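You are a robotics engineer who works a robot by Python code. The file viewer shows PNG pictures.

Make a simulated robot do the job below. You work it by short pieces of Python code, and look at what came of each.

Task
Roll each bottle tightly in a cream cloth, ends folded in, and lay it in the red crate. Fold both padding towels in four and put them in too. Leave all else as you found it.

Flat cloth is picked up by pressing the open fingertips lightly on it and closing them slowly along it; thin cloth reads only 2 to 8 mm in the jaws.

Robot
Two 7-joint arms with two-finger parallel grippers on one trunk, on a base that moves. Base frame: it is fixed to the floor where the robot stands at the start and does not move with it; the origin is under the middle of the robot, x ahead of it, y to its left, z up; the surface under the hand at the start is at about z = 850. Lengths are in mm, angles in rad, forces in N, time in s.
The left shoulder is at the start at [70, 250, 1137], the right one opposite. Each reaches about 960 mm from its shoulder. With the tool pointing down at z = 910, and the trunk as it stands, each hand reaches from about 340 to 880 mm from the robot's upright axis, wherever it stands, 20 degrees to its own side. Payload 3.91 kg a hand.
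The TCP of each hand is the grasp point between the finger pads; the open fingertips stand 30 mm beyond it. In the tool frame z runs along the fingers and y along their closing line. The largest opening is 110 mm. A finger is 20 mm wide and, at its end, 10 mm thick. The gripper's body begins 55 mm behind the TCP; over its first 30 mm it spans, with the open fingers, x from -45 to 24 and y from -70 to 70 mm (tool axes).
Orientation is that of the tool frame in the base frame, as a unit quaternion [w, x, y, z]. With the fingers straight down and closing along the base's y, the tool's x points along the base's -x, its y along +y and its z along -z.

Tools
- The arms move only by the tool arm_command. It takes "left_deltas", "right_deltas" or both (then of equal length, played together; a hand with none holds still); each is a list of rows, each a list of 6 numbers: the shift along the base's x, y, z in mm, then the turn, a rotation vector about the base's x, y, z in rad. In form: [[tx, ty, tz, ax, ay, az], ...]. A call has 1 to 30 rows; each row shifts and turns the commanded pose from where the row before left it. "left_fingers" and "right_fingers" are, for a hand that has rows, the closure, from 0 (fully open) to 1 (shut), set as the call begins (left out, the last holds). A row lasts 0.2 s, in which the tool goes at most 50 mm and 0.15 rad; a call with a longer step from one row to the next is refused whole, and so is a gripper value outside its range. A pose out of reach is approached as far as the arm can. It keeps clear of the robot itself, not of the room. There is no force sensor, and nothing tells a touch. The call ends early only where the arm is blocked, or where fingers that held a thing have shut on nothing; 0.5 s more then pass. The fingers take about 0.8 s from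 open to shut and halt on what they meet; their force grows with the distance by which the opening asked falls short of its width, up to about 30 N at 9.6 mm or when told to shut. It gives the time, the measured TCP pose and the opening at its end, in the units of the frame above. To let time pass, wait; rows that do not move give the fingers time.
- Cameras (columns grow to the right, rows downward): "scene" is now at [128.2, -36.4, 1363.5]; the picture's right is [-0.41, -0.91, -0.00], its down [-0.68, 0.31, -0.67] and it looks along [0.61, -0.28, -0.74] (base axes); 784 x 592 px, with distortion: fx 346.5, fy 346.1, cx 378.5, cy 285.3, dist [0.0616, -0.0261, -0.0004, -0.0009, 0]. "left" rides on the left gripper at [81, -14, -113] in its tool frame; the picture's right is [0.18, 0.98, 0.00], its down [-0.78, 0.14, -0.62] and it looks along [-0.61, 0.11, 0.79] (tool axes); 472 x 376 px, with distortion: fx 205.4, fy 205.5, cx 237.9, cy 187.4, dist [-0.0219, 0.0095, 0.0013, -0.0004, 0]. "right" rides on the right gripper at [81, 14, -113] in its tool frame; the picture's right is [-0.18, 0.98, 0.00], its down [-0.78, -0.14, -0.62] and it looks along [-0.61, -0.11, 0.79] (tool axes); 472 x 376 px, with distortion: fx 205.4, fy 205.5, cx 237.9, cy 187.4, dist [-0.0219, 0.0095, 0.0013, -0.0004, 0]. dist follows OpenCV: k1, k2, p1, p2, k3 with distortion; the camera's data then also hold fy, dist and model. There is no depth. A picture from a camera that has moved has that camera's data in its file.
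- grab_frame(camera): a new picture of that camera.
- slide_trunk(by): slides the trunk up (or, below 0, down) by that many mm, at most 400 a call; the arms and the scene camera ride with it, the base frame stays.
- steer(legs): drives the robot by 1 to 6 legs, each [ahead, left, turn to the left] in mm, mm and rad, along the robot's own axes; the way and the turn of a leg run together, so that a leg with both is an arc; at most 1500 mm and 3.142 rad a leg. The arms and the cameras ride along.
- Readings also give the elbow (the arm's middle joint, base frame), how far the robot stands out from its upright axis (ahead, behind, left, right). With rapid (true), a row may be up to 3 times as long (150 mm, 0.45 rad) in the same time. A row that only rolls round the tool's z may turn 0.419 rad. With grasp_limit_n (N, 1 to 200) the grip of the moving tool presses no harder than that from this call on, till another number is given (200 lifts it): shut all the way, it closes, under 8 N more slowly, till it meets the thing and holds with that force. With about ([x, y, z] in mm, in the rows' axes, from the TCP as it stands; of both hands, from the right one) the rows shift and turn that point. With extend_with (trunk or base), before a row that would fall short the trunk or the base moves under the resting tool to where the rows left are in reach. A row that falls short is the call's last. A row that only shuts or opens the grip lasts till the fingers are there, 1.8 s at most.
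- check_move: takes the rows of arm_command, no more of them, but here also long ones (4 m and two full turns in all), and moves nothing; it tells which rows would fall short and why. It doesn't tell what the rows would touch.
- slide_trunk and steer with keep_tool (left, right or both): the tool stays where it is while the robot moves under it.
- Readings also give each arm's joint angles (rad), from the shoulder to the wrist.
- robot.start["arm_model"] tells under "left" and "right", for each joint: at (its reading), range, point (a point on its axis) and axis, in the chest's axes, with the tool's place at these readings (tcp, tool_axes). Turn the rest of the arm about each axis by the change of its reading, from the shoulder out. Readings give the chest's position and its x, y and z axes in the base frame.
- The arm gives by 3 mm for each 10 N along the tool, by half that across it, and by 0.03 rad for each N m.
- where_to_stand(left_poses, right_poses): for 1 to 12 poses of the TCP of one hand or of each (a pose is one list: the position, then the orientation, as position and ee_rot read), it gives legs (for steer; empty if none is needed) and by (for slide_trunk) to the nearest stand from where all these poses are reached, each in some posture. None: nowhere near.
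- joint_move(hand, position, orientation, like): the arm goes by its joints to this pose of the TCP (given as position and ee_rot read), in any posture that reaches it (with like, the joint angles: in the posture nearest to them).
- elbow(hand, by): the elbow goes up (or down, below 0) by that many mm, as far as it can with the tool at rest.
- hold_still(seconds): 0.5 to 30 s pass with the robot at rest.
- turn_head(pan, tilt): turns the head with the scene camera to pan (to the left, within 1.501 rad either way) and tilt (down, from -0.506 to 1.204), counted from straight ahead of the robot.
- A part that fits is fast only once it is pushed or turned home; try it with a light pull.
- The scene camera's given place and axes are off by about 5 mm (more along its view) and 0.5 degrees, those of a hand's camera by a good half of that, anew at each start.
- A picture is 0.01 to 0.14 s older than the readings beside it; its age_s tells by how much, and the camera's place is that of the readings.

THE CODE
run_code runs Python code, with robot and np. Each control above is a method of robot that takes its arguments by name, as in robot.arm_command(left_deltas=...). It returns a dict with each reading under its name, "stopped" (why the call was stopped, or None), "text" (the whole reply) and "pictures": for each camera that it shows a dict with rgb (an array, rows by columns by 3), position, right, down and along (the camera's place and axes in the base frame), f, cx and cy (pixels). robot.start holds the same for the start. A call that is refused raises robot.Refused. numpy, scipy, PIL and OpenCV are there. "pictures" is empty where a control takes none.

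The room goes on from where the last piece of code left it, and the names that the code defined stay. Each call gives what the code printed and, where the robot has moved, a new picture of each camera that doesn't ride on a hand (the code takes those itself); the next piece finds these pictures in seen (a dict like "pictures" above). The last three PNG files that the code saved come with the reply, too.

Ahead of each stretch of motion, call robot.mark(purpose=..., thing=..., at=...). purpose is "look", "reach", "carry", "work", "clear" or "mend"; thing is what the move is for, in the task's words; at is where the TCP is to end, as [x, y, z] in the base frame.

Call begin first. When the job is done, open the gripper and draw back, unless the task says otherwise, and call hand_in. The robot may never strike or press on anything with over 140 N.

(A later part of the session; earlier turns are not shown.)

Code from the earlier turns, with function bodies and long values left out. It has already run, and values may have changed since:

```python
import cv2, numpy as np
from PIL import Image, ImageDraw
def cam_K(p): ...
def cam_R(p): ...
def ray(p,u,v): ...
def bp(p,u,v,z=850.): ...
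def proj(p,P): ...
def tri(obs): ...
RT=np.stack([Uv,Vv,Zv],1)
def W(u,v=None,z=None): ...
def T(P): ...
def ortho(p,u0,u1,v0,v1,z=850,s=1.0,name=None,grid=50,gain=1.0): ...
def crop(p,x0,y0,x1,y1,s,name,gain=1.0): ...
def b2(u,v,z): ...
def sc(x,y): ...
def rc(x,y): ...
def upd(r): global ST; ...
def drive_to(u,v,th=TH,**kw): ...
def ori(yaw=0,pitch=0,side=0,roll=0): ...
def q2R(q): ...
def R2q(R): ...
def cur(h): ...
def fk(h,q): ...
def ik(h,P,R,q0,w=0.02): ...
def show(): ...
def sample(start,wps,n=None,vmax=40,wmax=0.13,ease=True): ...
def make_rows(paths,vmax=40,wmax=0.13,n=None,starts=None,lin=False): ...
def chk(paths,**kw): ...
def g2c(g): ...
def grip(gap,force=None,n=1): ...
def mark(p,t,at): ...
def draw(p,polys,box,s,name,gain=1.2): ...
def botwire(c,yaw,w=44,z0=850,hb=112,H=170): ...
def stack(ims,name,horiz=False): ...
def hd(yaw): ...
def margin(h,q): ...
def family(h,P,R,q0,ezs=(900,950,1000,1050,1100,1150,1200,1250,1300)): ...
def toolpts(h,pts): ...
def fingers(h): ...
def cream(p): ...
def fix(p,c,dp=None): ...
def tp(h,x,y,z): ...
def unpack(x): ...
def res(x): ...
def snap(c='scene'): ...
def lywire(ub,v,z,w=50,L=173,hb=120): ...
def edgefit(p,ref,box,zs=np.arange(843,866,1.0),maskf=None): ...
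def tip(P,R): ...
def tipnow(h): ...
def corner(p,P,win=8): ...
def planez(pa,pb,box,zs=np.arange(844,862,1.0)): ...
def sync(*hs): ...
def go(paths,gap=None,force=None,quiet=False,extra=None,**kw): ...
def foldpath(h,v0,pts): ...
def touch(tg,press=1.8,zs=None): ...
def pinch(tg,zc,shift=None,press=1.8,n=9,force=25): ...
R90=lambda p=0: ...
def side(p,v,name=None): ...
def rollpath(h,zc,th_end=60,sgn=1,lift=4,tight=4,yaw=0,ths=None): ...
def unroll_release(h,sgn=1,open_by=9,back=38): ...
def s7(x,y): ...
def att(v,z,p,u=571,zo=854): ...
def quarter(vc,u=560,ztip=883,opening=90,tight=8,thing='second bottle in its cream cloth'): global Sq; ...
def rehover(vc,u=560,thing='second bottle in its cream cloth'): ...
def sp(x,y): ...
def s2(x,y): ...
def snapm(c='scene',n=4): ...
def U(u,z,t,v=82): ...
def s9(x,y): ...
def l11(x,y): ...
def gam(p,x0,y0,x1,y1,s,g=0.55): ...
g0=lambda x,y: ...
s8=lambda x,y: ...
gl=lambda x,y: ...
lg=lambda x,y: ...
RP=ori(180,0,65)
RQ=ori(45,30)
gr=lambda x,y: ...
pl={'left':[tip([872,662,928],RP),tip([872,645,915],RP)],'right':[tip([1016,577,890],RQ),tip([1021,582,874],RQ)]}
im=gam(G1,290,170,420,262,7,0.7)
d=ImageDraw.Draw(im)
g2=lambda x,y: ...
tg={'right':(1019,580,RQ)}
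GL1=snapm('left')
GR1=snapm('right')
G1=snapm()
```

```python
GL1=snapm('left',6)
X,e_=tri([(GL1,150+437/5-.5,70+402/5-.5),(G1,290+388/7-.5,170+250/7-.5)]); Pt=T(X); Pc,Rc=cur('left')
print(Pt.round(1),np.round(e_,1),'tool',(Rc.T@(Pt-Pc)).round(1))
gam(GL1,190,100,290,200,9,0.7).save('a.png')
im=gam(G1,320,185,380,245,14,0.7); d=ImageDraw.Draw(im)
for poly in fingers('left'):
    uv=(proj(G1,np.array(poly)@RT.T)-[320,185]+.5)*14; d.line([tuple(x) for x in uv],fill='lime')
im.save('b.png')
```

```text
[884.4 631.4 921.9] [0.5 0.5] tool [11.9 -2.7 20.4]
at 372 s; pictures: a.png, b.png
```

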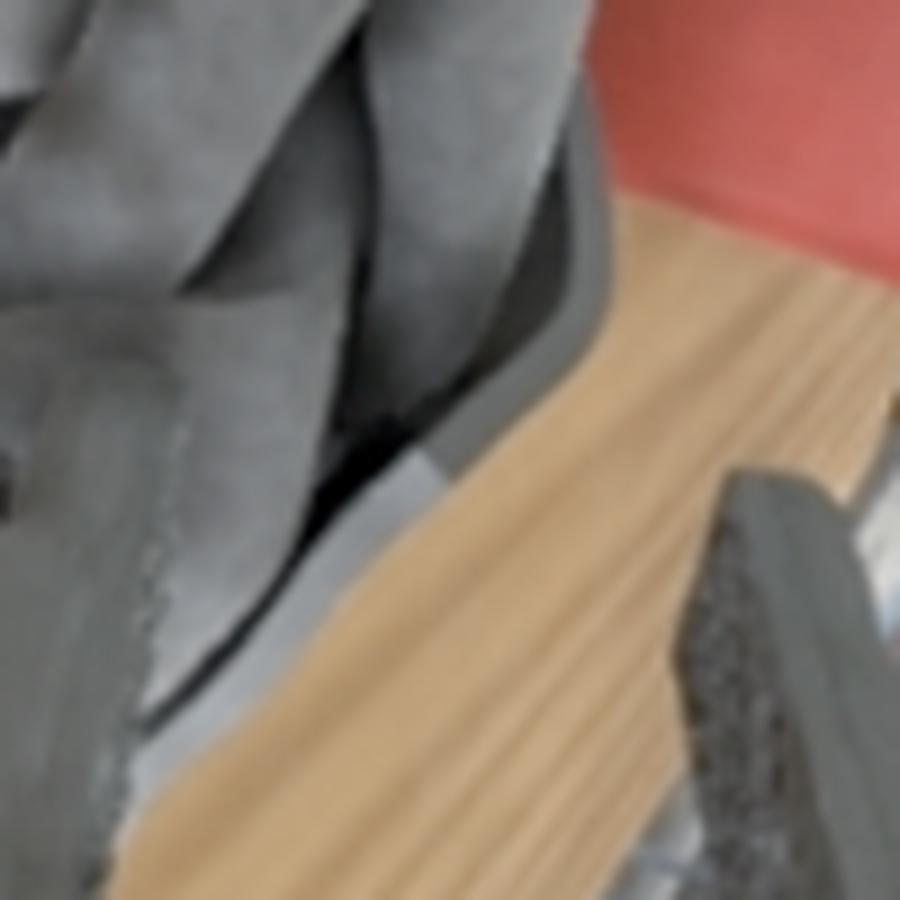

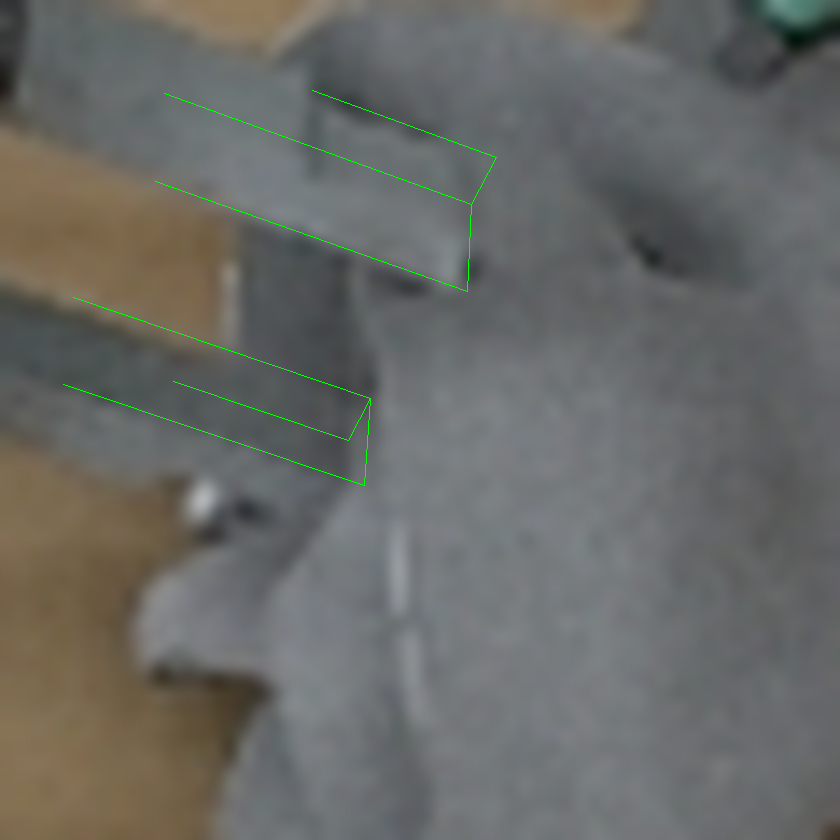

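```python
mark('reach','gray towel',[877,632,943])
go({'left':[tip([876,617,926],RP),tip([878,604,931],RP)],'right':[tip([1015,576,864],RQ),tip([1012.5,573.5,864],RQ)]},gap={'left':0,'right':0},force=7.5,n=6,lin=True)
grip({'left':0,'right':0},force=25)
GL1=snapm('left'); GR1=snapm('right'); G1=snapm()
stack([draw(GL1,[],(150,70,330,200),5,None,1.5),draw(GR1,[],(160,70,340,200),5,None,1.8)],'a.png')
gam(G1,290,170,420,262,7,0.7).save('b.png')
```

```text
left 6 rows -> tcp [878.  631.7 943.7] tip [878.2 604.5 931. ] err [0.  0.5 0. ] 0.005 gap 14.0 t 373.7
right 6 rows -> tcp [1001.   563.6  892.6] tip [1011.7  574.2  866.6] err [-0.9  0.7  2.6] 0.003 gap 6.0 t 373.7
{'left': (2.1, array([878.3, 631.3, 943.4])), 'right': (5.2, array([1000.7,  563.6,  892.6]))} None
at 374 s; pictures: scene, a.png, b.png
```

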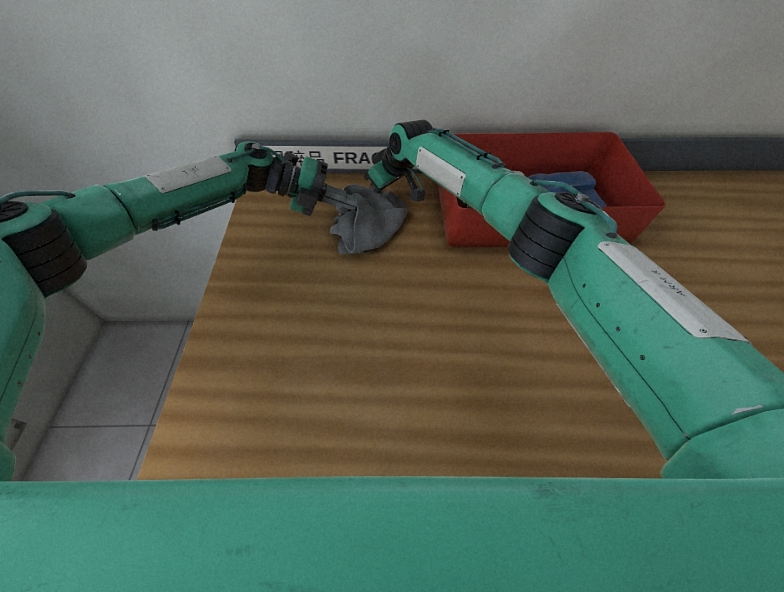

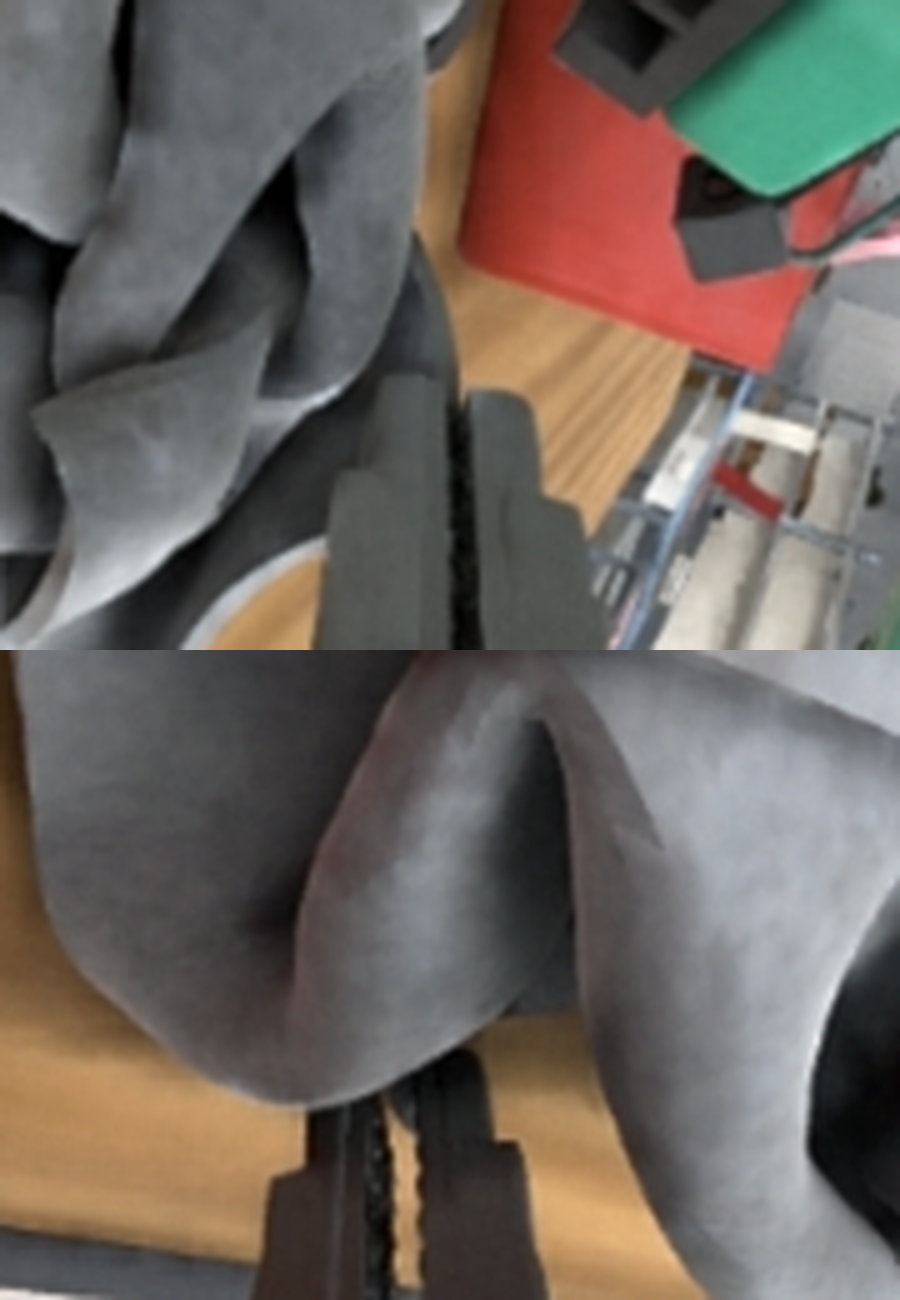

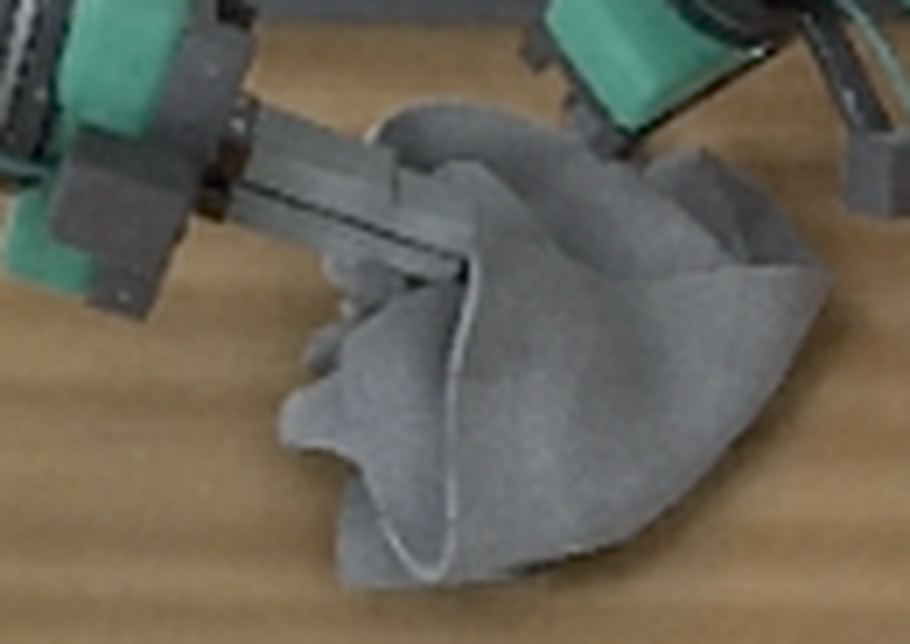

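```python
pl={'left':[tip([872,628,990],ori(168,0,60)),tip([820,690,1080],ori(130,-12,38)),tip([740,735,1160],ori(100,-30,10))],
    'right':[tip([1010,548,945],ori(12,22)),tip([915,475,1060],ori(-55,5)),tip([765,490,1160],ori(-120,0))]}
ex={'left':pl['left']+[tip([620,750,1290],ori(90,-35,0))],'right':pl['right']+[tip([620,490,1290],ori(-135,0))]}
r=chk(ex)
if 'every row' in r['text']:
    mark('work','gray towel',[750,610,1190])
    go(pl,vmax=28,wmax=0.14)
    GL1=snapm('left'); GR1=snapm('right'); G1=snapm()
    stack([draw(GL1,[],(0,0,472,240),2.2,None,1.3),draw(GR1,[],(0,0,472,240),2.2,None,1.3)],'a.png')
    gam(G1,200,40,520,300,3.5,0.7).save('b.png')
```

```text
29 rows: right hand would fall short: row 29 (row 29: joint 5, 7 at its end (1 is at the shoulder); short by 6.0 mm and 0.017 rad; another posture of the arm reaches the last pose; with extend_with the robot looks for a place from which the rows are in reach)
at 374 s; pictures: scene
```

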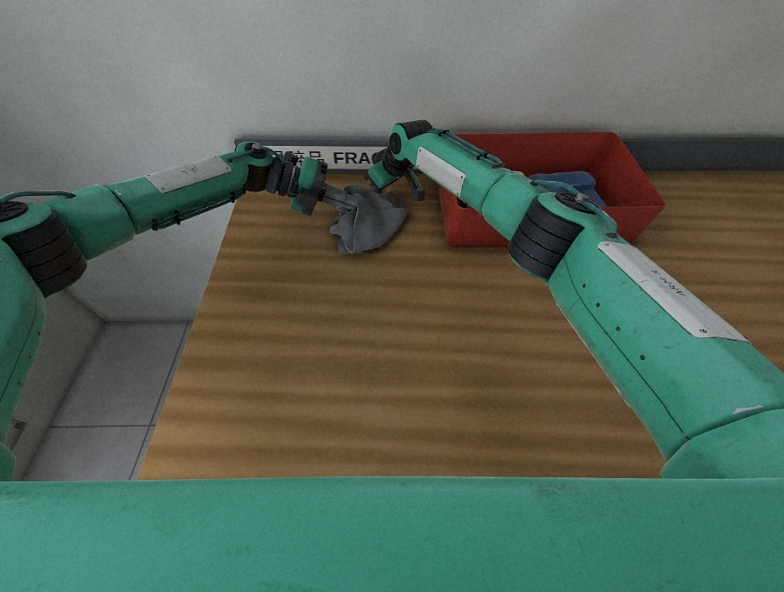

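```python
mark('work','gray towel',[750,610,1190])
go(pl,vmax=28,wmax=0.14)
GL1=snapm('left'); GR1=snapm('right'); G1=snapm(); show()
stack([draw(GL1,[],(0,0,472,240),2.2,None,1.3),draw(GR1,[],(0,0,472,240),2.2,None,1.3)],'a.png')
gam(G1,200,40,520,300,3.5,0.7).save('b.png')
```

```text
STOPPED stopped in row 4 (right hand): the held thing left the tool; the commanded pose is now the measured one
left 24 rows -> tcp [877.8 644.9 981.8] tip [874.5 618.6 967.7] err [ 136.  -105.7 -203.8] 1.322 gap 1.6 t 375.7
right 24 rows -> tcp [998.9 554.5 943.5] tip [1010.3  560.1  916.3] err [ 233.9   64.5 -246.5] 2.539 gap 0.0 t 375.7
left [877.8 644.9 981.8] z-axis [-0.11 -0.88 -0.47] y-axis [-0.06 -0.47  0.88] gap 1.6 q [ 1.37  0.49 -1.62  1.03 -0.53  1.09  0.  ] elb [ 577.  986. 1155.]
right [998.9 554.5 943.5] z-axis [ 0.38  0.18 -0.91] y-axis [-0.42  0.91  0.01] gap 0.0 q [ 1.38  0.05 -1.47  0.7   1.28 -1.05  0.24] elb [ 614.  314. 1155.]
at 376 s; pictures: scene, a.png, b.png
```

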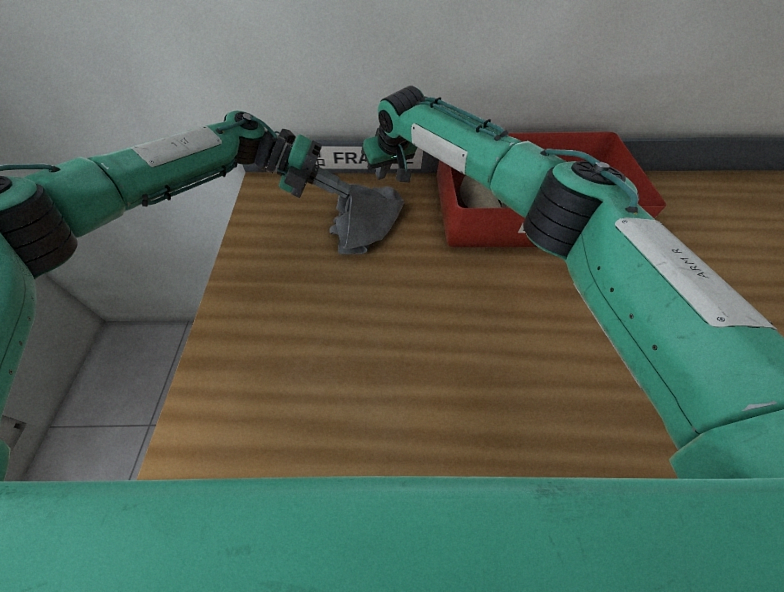

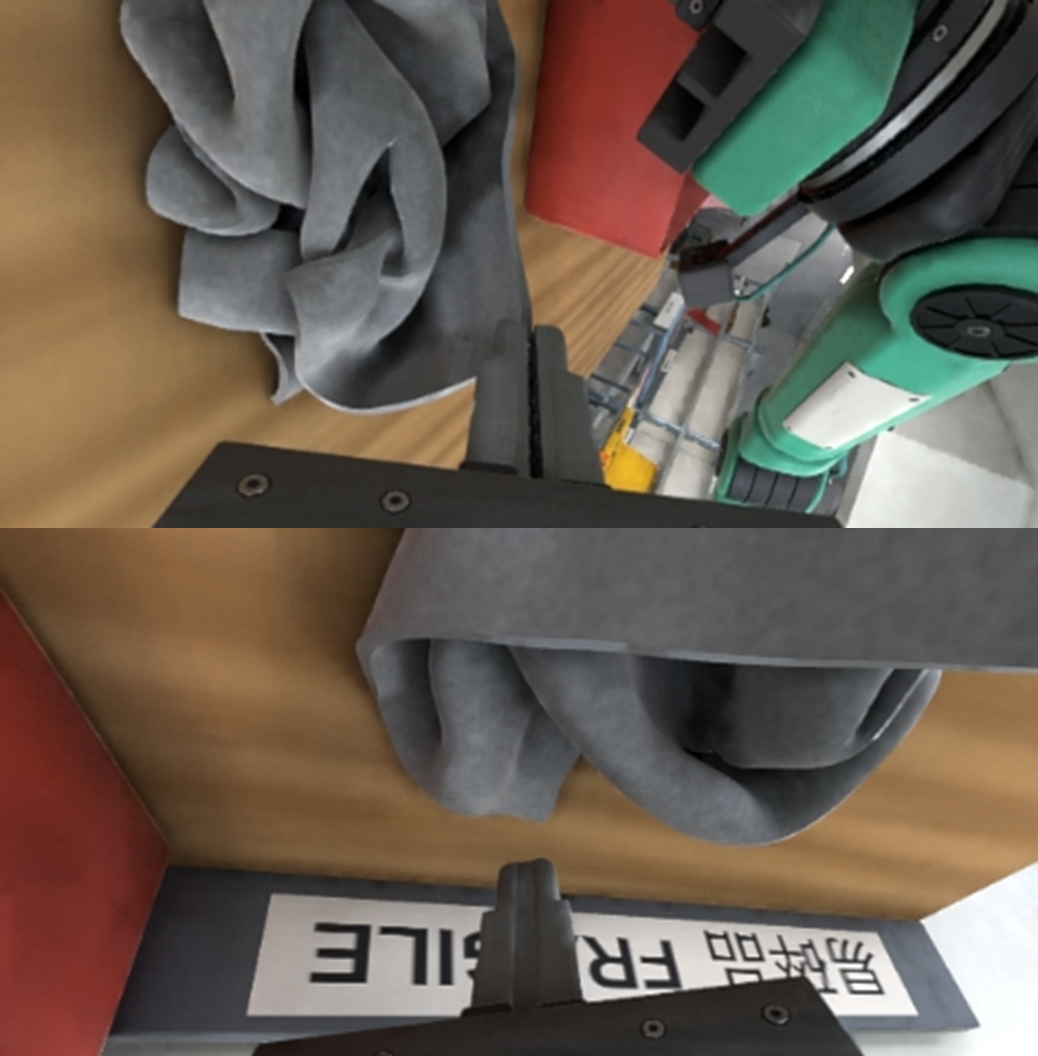

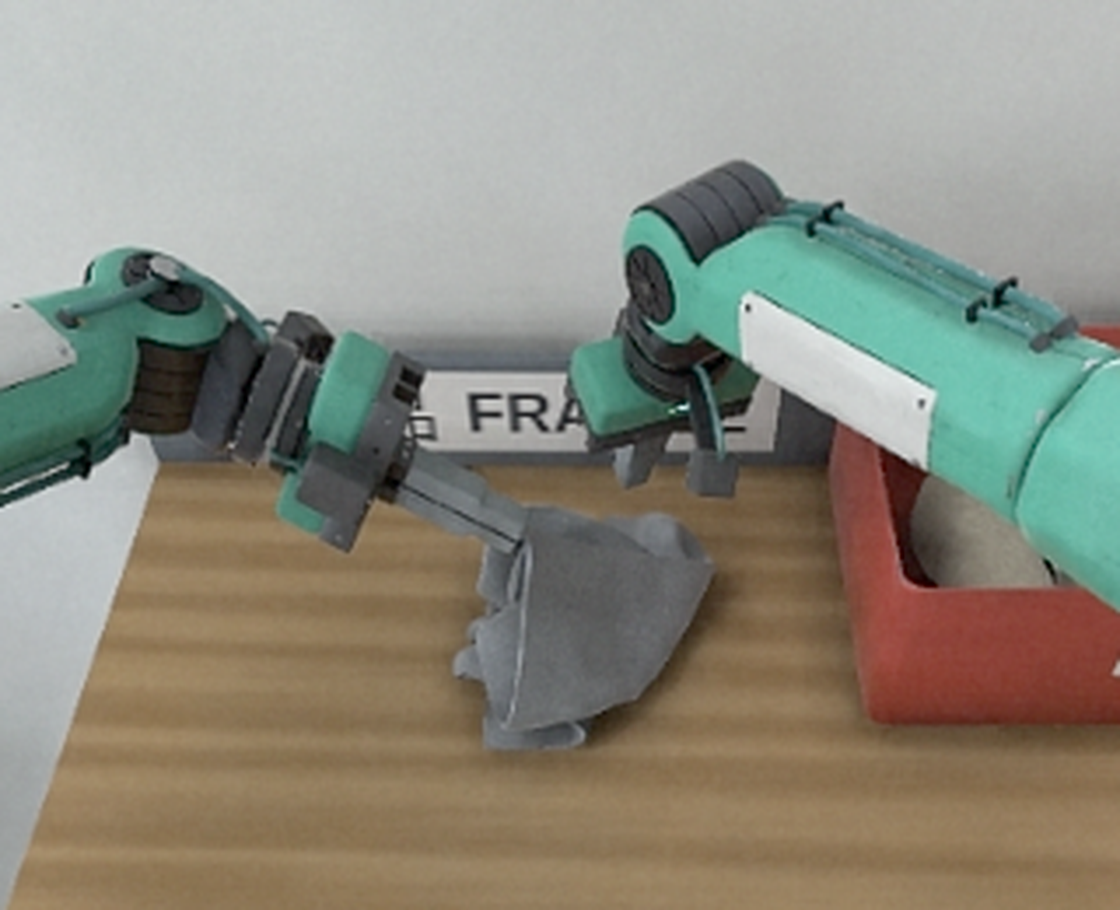

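```python
GL1=snapm('left',8); G1=snapm('scene',8)
gam(GL1,50,40,230,200,6,0.8).save('a.png')
gam(G1,320,180,410,262,11,0.7).save('b.png')
```

```text
at 376 s; pictures: a.png, b.png
```

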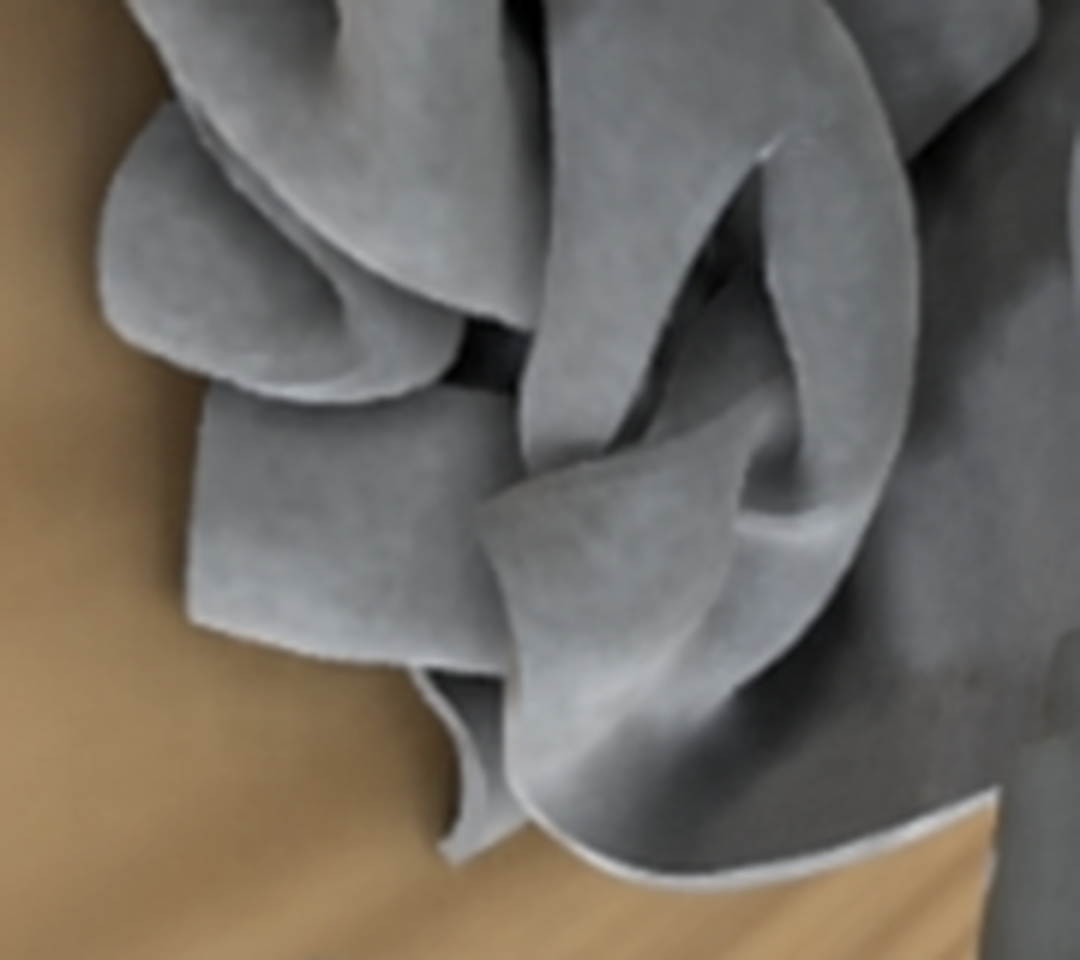

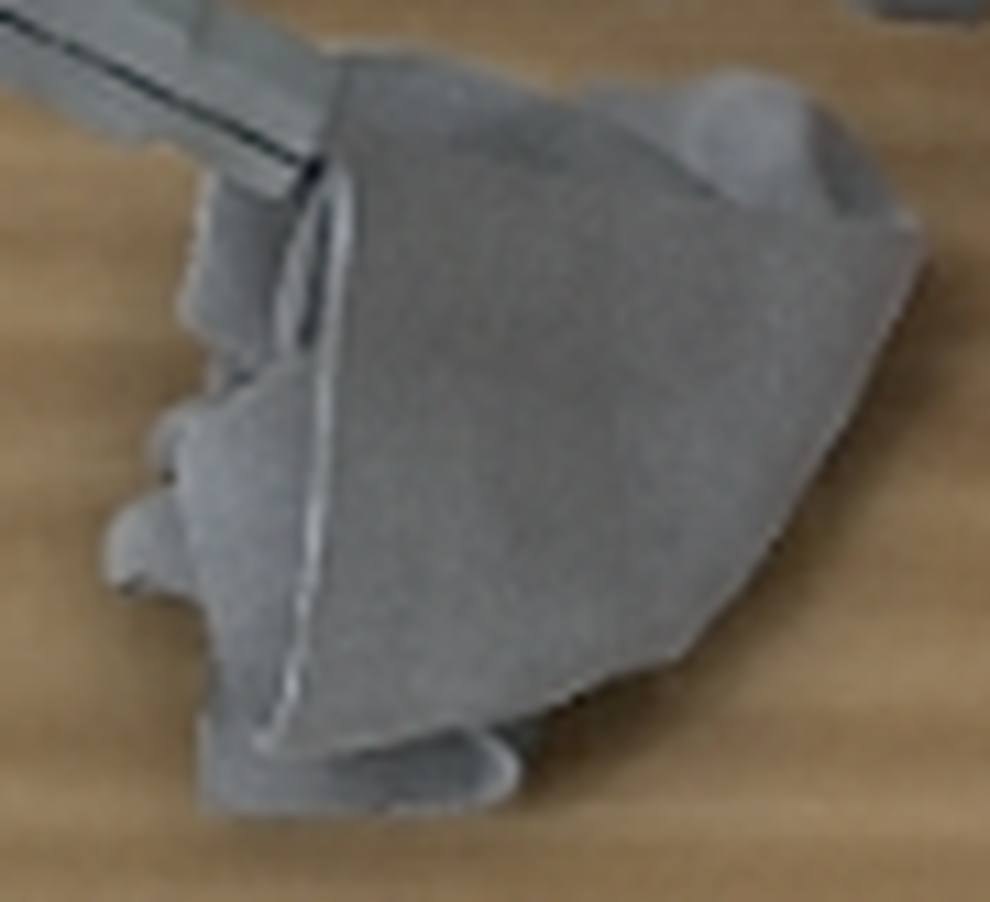

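```python
sync()
pl={'left':[tip([862,635,1060],ori(188,6,48)),tip([790,665,1190],ori(225,18,25)),tip([690,690,1320],ori(262,25,-8))],
    'right':[tip([950,490,1010],ori(15,18)),tip([820,420,1040],ori(-15,0,15)),tip([700,400,1020],ori(-70,-45,0))]}
for h in pl:
    for P_,R_ in pl[h]: print(h,R_[:,2].round(2),R_[:,0].round(2))
r=chk(pl)
```

```text
left [-0.   -0.75 -0.67] [ 1.    0.06 -0.07]
left [ 0.07 -0.5  -0.86] [ 0.76  0.58 -0.28]
left [-0.18 -0.4  -0.9 ] [ 0.07  0.91 -0.42]
right [ 0.3   0.08 -0.95] [-0.92 -0.25 -0.31]
right [ 0.07  0.25 -0.97] [-0.97  0.26  0.  ]
right [-0.24  0.66 -0.71] [-0.24  0.66  0.71]
19 rows: every row is in reach
at 376 s; pictures: scene
```

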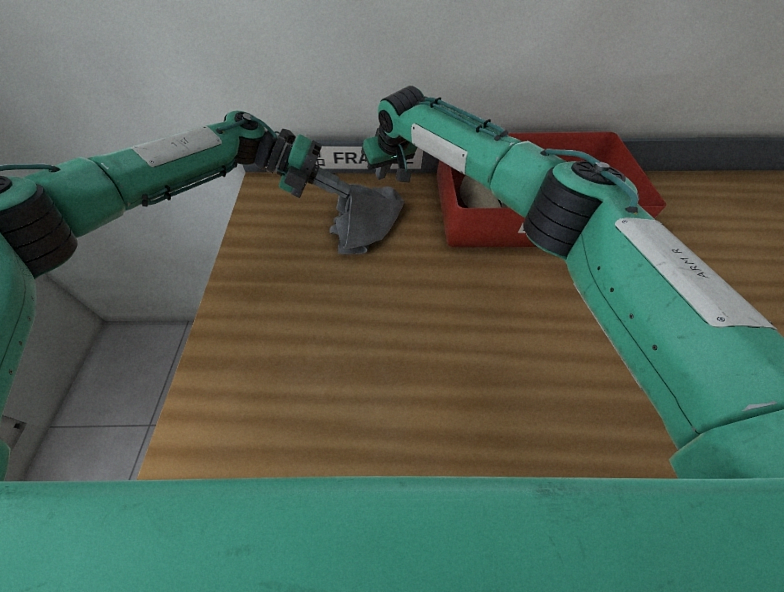

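```python
mark('work','gray towel',[790,675,1210])
go({'left':pl['left'][:2],'right':[pl['right'][0],tip([790,410,1045],ori(-25,-5,12))]},gap={'right':60},vmax=20,wmax=0.12)
GL1=snapm('left'); GR1=snapm('right'); G1=snapm()
stack([draw(GL1,[],(0,0,472,240),2.2,None,1.3),draw(GR1,[],(0,0,472,240),2.2,None,1.3)],'a.png')
gam(G1,240,40,460,300,4,0.7).save('b.png')
```

```text
STOPPED stopped in row 11 (left hand): the held thing left the tool; the commanded pose is now the measured one
left 16 rows -> tcp [ 842.6  665.  1131.3] tip [ 844.1  645.1 1108.9] err [ 54.6 -15.1 -84.6] 0.41 gap 0.0 t 378.3
right 16 rows -> tcp [ 893.  454. 1059.] tip [ 898.3  457.3 1029.7] err [103.3  50.7 -15.2] 0.484 gap 60.3 t 378.3
at 378 s; pictures: scene, a.png, b.png
```

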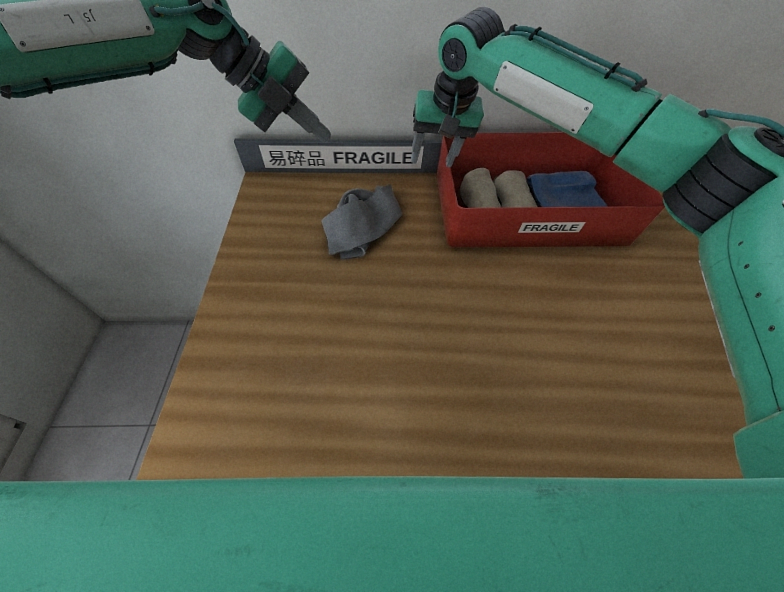

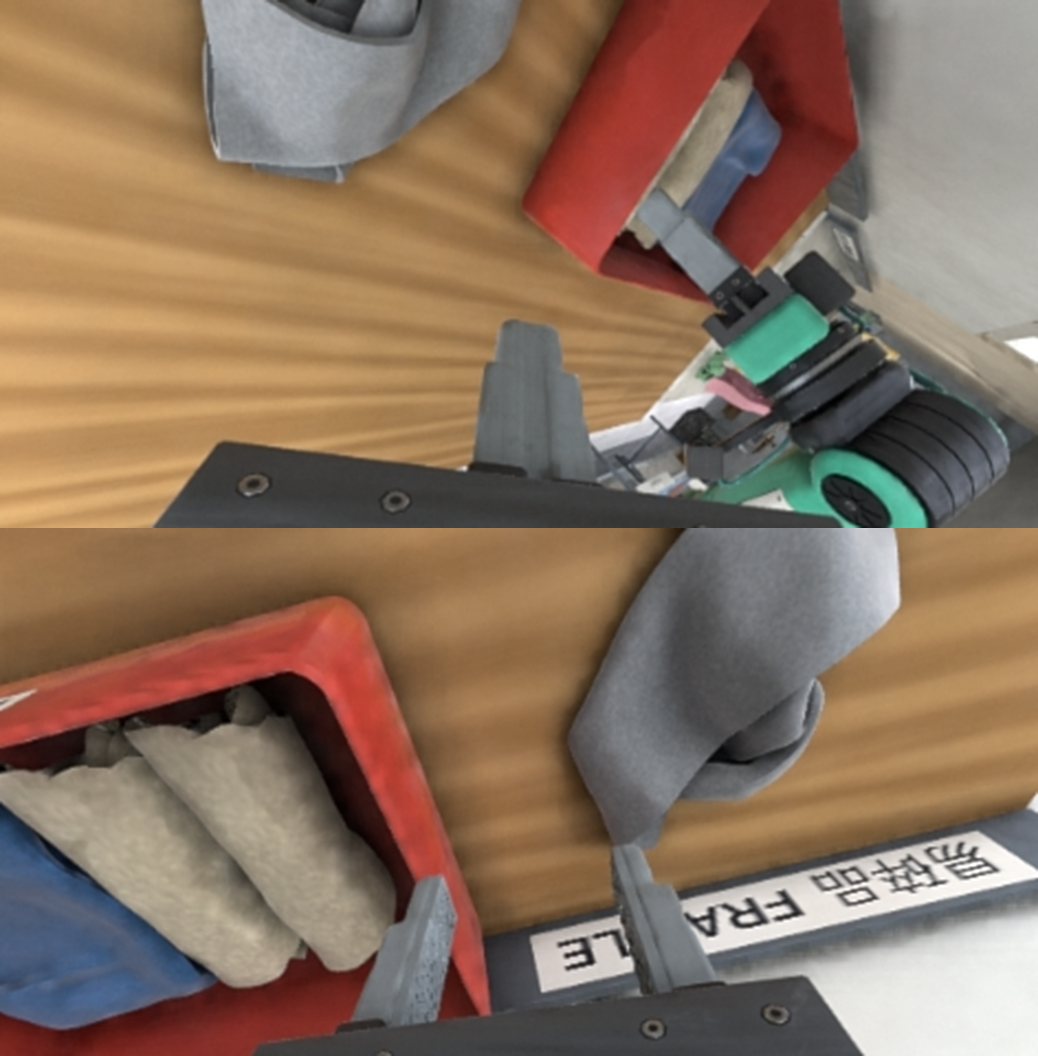

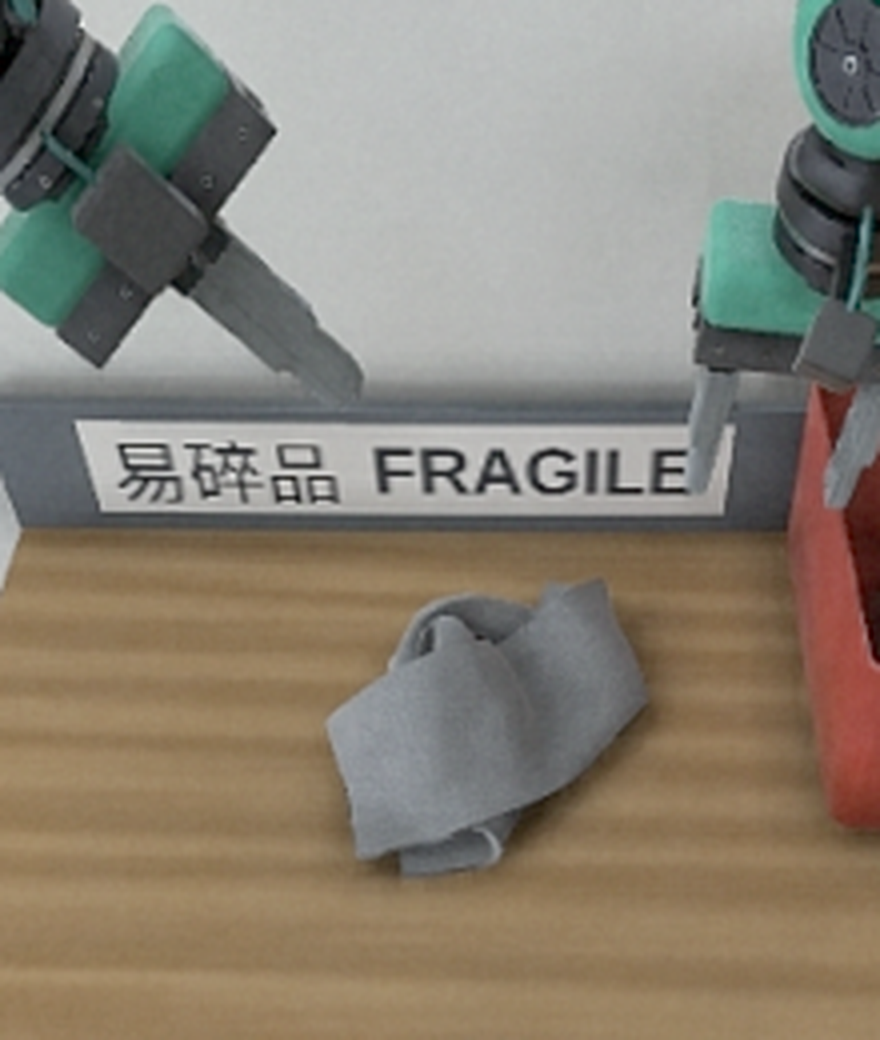

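```python
GL1=snapm('left',6); GR1=snapm('right',6); G1=snapm('scene',8)
gam(G1,315,178,410,265,11,0.7).save('a.png')
stack([gam(GL1,80,0,250,95,6,0.85),gam(GR1,245,0,420,155,6,0.85)],'b.png')
```

```text
at 378 s; pictures: a.png, b.png
```

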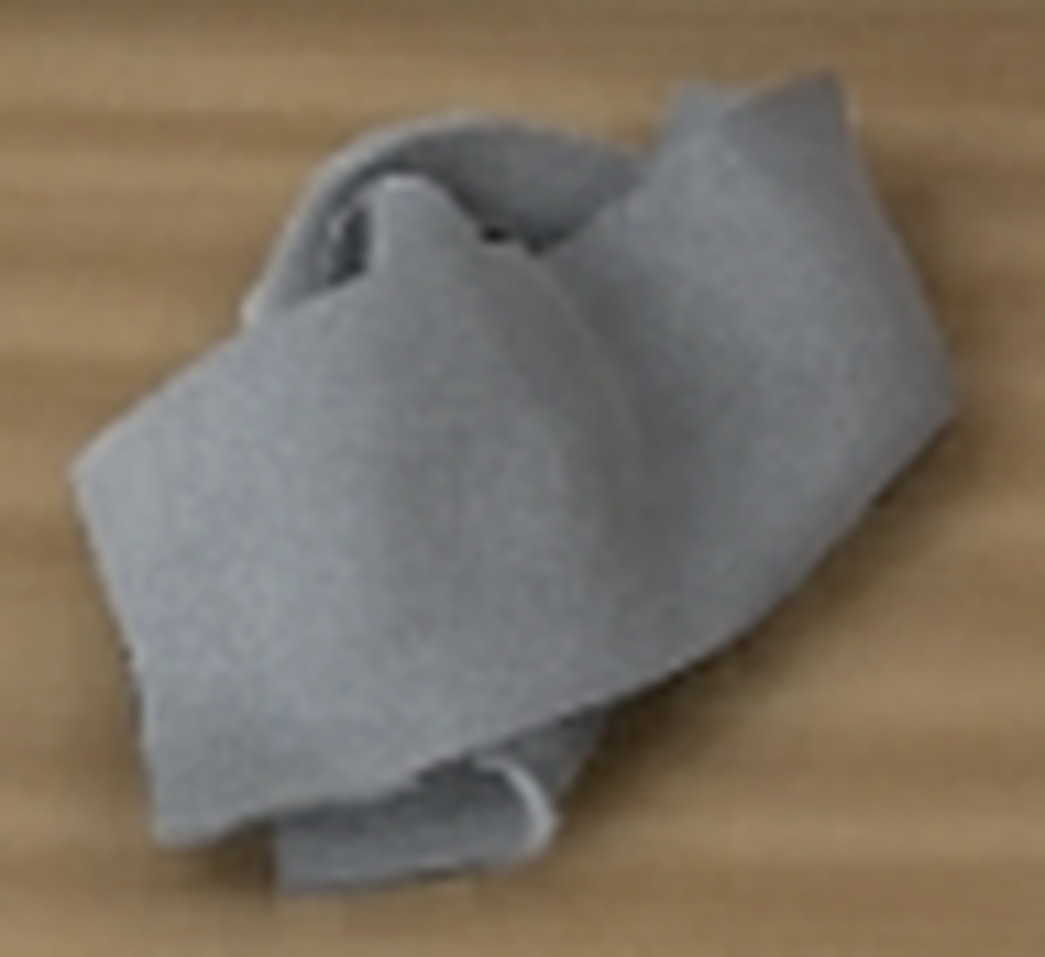

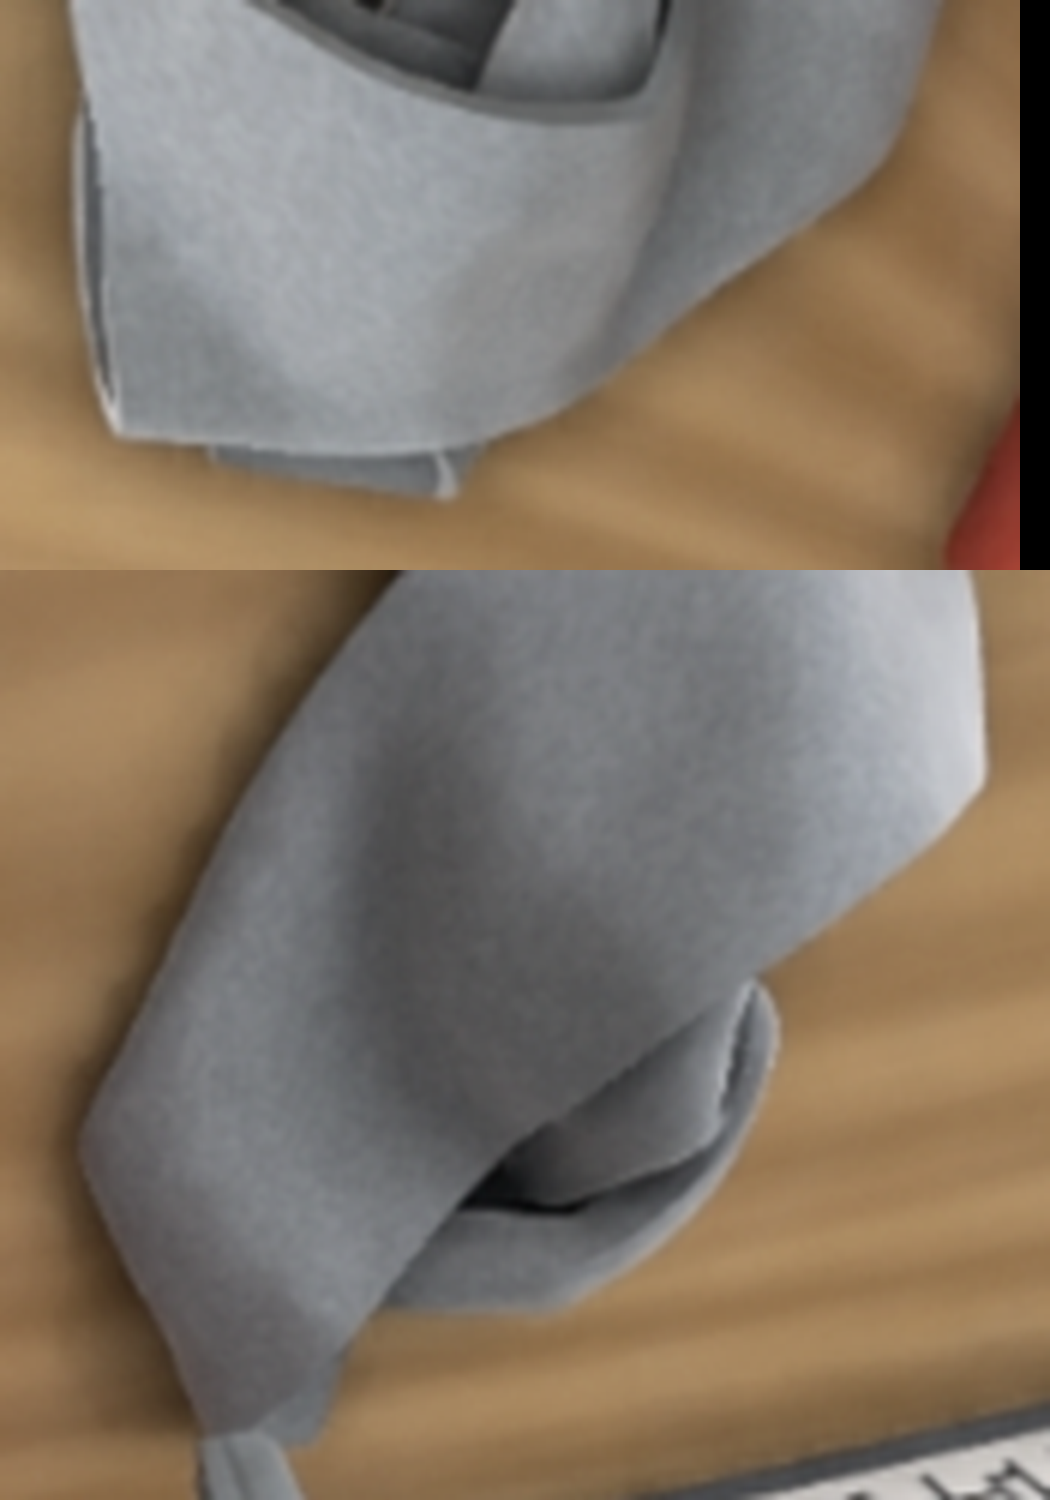

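```python
g1=lambda x,y:(G1,315+x/11-.5,178+y/11-.5); gl=lambda x,y:(GL1,80+x/6-.5,y/6-.5); gr=lambda x,y:(GR1,245+x/6-.5-2,(y-570)/6-.5)
for n_,ob in dict(P=[g1(70,468),gr(988,782)],N=[g1(160,843),gl(117,434)],near=[g1(280,893),gl(212,460)],near2=[g1(548,845),gl(452,497)],T=[g1(957,405),gr(80,1145)],Q=[g1(685,85),gr(315,1445)]).items():
    X,e_=tri(ob); print(n_,T(X).round(1),np.round(e_,1))
print(T(GL1['position']),T(GR1['position']))
# P's other edges from left camera: extrapolate
for z in (870,880,890,900): print(z,T(bp(*g1(70,468),z)).round(), proj(GL1,bp(*g1(70,468),z)).round(1))
```

```text
P [884.9 692.  879.5] [3.7 3.7]
N [792.6 666.  861.7] [0.3 0.3]
near [788.9 642.6 850.6] [0.5 0.5]
near2 [798.4 587.3 855.5] [1.7 1.7]
T [926.4 501.7 856. ] [2.2 2.2]
Q [1030.   561.2  862. ] [2.5 2.5]
[ 907.7081305   770.23467549 1190.71345574] [ 790.65169483  457.36705467 1156.12151992]
870 [890. 692. 870.] [[ 85.6 -32.5]]
880 [880. 689. 880.] [[ 90.3 -14.9]]
890 [870. 687. 890.] [[94.7  2. ]]
900 [859. 685. 900.] [[98.9 18.3]]
at 378 s; pictures: none, as the robot has not moved
```

```python
sync()
RP=ori(180,0,68)
pl={'left':[tip([865,715,1000],ori(190,5,58)),tip([881,738,925],RP),tip([881,718,902],RP)],'right':[tip([780,420,1035],ori(-10,0,5))]}
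r=chk(pl)
if 'every row' in r['text']:
    mark('mend','gray towel',[881,745,913])
    go(pl,gap={'left':56},vmax=35)
    GL1=snapm('left'); G1=snapm('scene',6)
    draw(GL1,fingers('left'),(120,40,330,200),5,'a.png',1.4)
    gam(G1,290,178,410,265,8,0.7).save('b.png')
```

```text
7 rows: every row is in reach
left 8 rows -> tcp [880.6 745.5 913.5] tip [880.7 717.7 902.2] err [-0.4 -0.3  0.3] 0.001 gap 55.6 t 381.1
right 8 rows -> tcp [ 781.1  417.2 1064.3] tip [ 781.5  419.7 1034.4] err [ 1.6 -0.2 -0.6] 0.003 gap 60.3 t 381.1
at 381 s; pictures: scene, a.png, b.png
```

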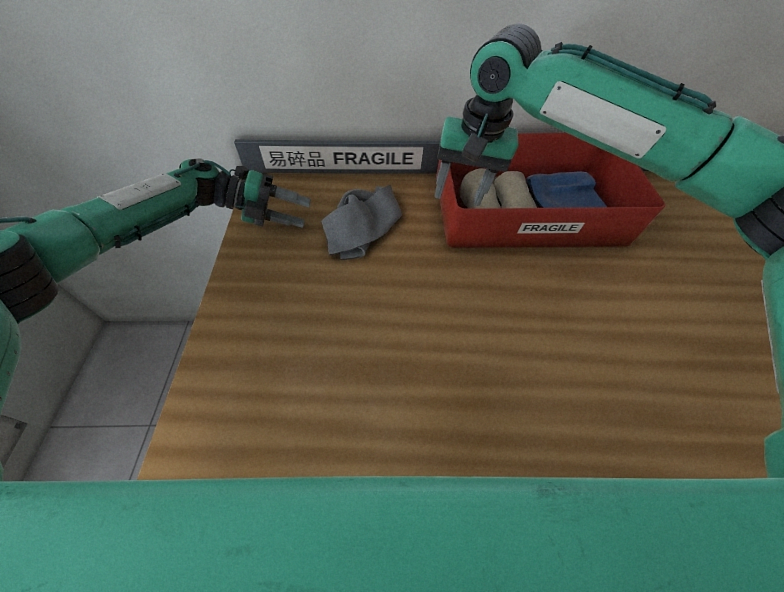

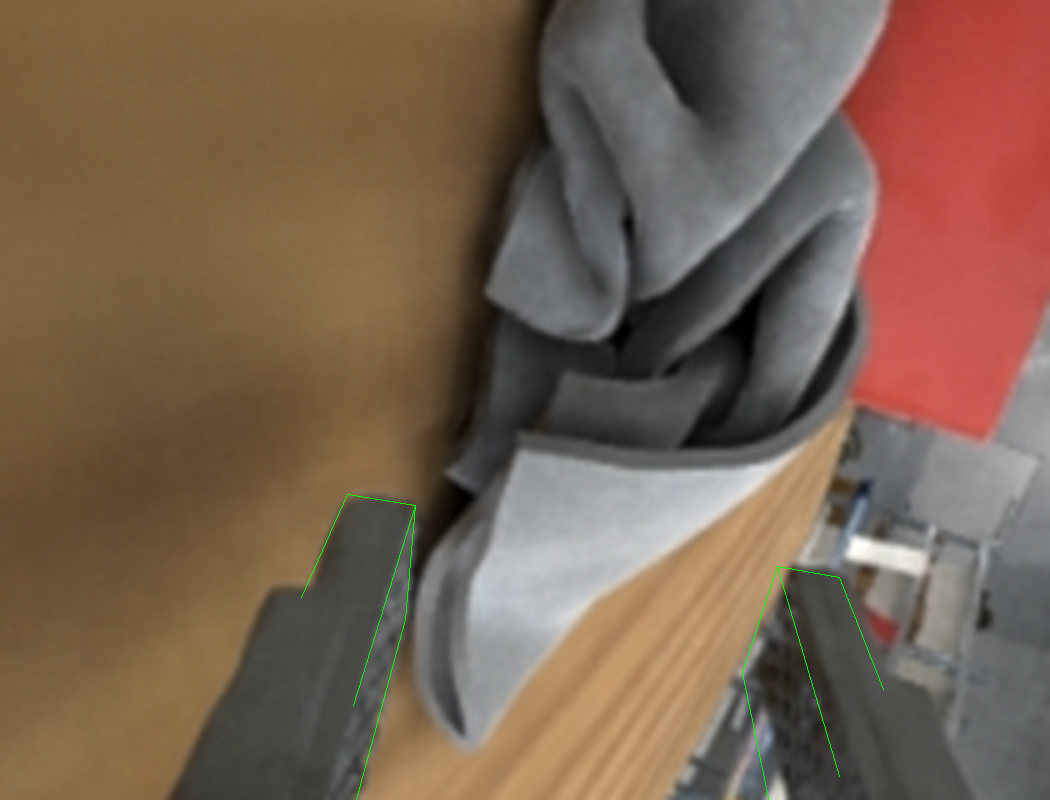

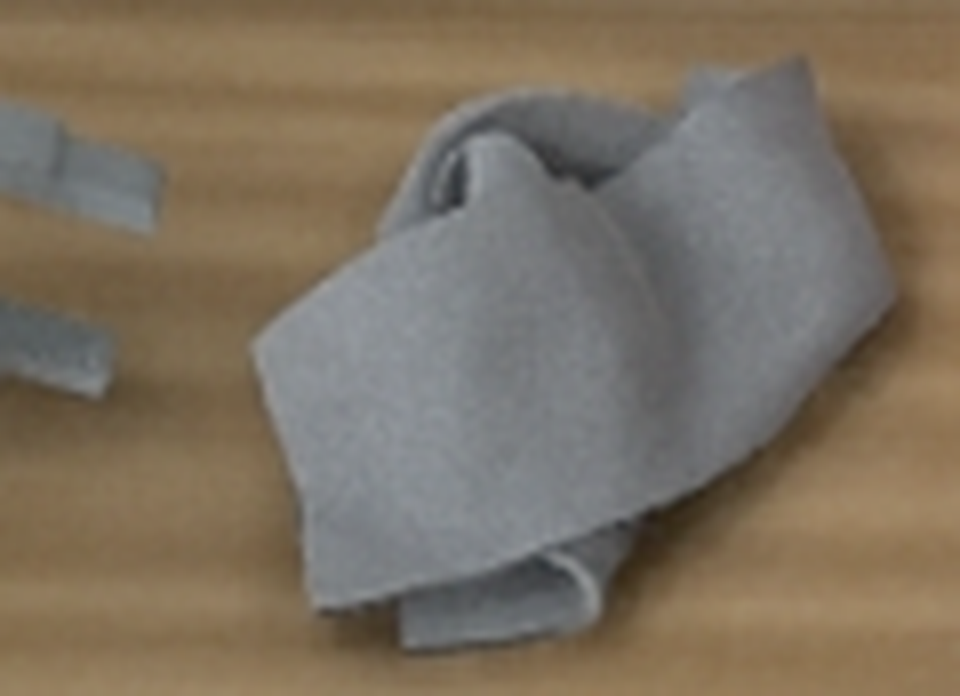

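```python
GL2=GL1
g1=lambda x,y:(G1,290+x/8-.5,178+y/8-.5); gl2=lambda x,y:(GL2,120+x/5-.5,40+y/5-.5)
X,e_=tri([g1(252,345),gl2(518,440)]); Pt=T(X); print('P',Pt.round(1),np.round(e_,1))
X,e_=tri([g1(315,607),gl2(470,748)]); print('N',T(X).round(1),np.round(e_,1))
X,e_=tri([g1(465,205),gl2(835,400)]); print('top',T(X).round(1),np.round(e_,1))
for nm,x,y in[('lobe',565,375),('lobe b',540,430),('flat',447,472),('small',487,292)]:
    print(nm,[T(bp(*gl2(x,y),z)).round() for z in(855,865,875,885)])
for x,y in[(650,457),(760,455),(835,400)]:
    print('edge',[T(bp(*gl2(x,y),z)).round() for z in(895,905,915,925)])
```

```text
P [887.6 689.8 874.4] [1.5 1.5]
N [794.9 665.7 864.3] [1.2 1.2]
top [893.1 625.5 920.7] [0.1 0.1]
lobe [array([876., 615., 855.]), array([886., 643., 865.]), array([896., 670., 875.]), array([905., 697., 885.])]
lobe b [array([865., 626., 855.]), array([876., 652., 865.]), array([887., 678., 875.]), array([898., 705., 885.])]
flat [array([871., 675., 855.]), array([881., 695., 865.]), array([891., 716., 875.]), array([902., 736., 885.])]
small [array([905., 666., 855.]), array([911., 687., 865.]), array([918., 709., 875.]), array([924., 731., 885.])]
edge [array([886., 671., 895.]), array([902., 710., 905.]), array([918., 749., 915.]), array([934., 788., 925.])]
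edge [array([842., 533., 895.]), array([868., 602., 905.]), array([893., 670., 915.]), array([918., 738., 925.])]
edge [array([811., 347., 895.]), array([843., 455., 905.]), array([875., 564., 915.]), array([907., 672., 925.])]
at 381 s; pictures: none, as the robot has not moved
```

```python
RP=ori(180,0,78)
def lowtip(P,g,R): # pose from the position of the lower pad's end
    y=R[:,1]*np.sign(-R[2,1]); return tip(np.array(P,float)-y*g/2,R)
pl={'left':[lowtip([882,705,867],90,RP),lowtip([882,667,865],90,RP)]}
r=chk(pl)
if 'every row' in r['text']:
    mark('mend','gray towel',pl['left'][-1][0])
    go(pl,gap={'left':90},vmax=16,wmax=0.08)
    GL1=snapm('left'); G1=snapm('scene',6)
    draw(GL1,fingers('left'),(120,40,330,200),5,'a.png',1.4)
    gam(G1,290,178,410,265,8,0.7).save('b.png')
```

```text
3 rows: every row is in reach
left 5 rows -> tcp [881.3 686.5 915. ] tip [881.3 657.1 908.8] err [-0.7 -0.5 -0.3] 0.004 gap 89.7 t 383.0
at 383 s; pictures: scene, a.png, b.png
```

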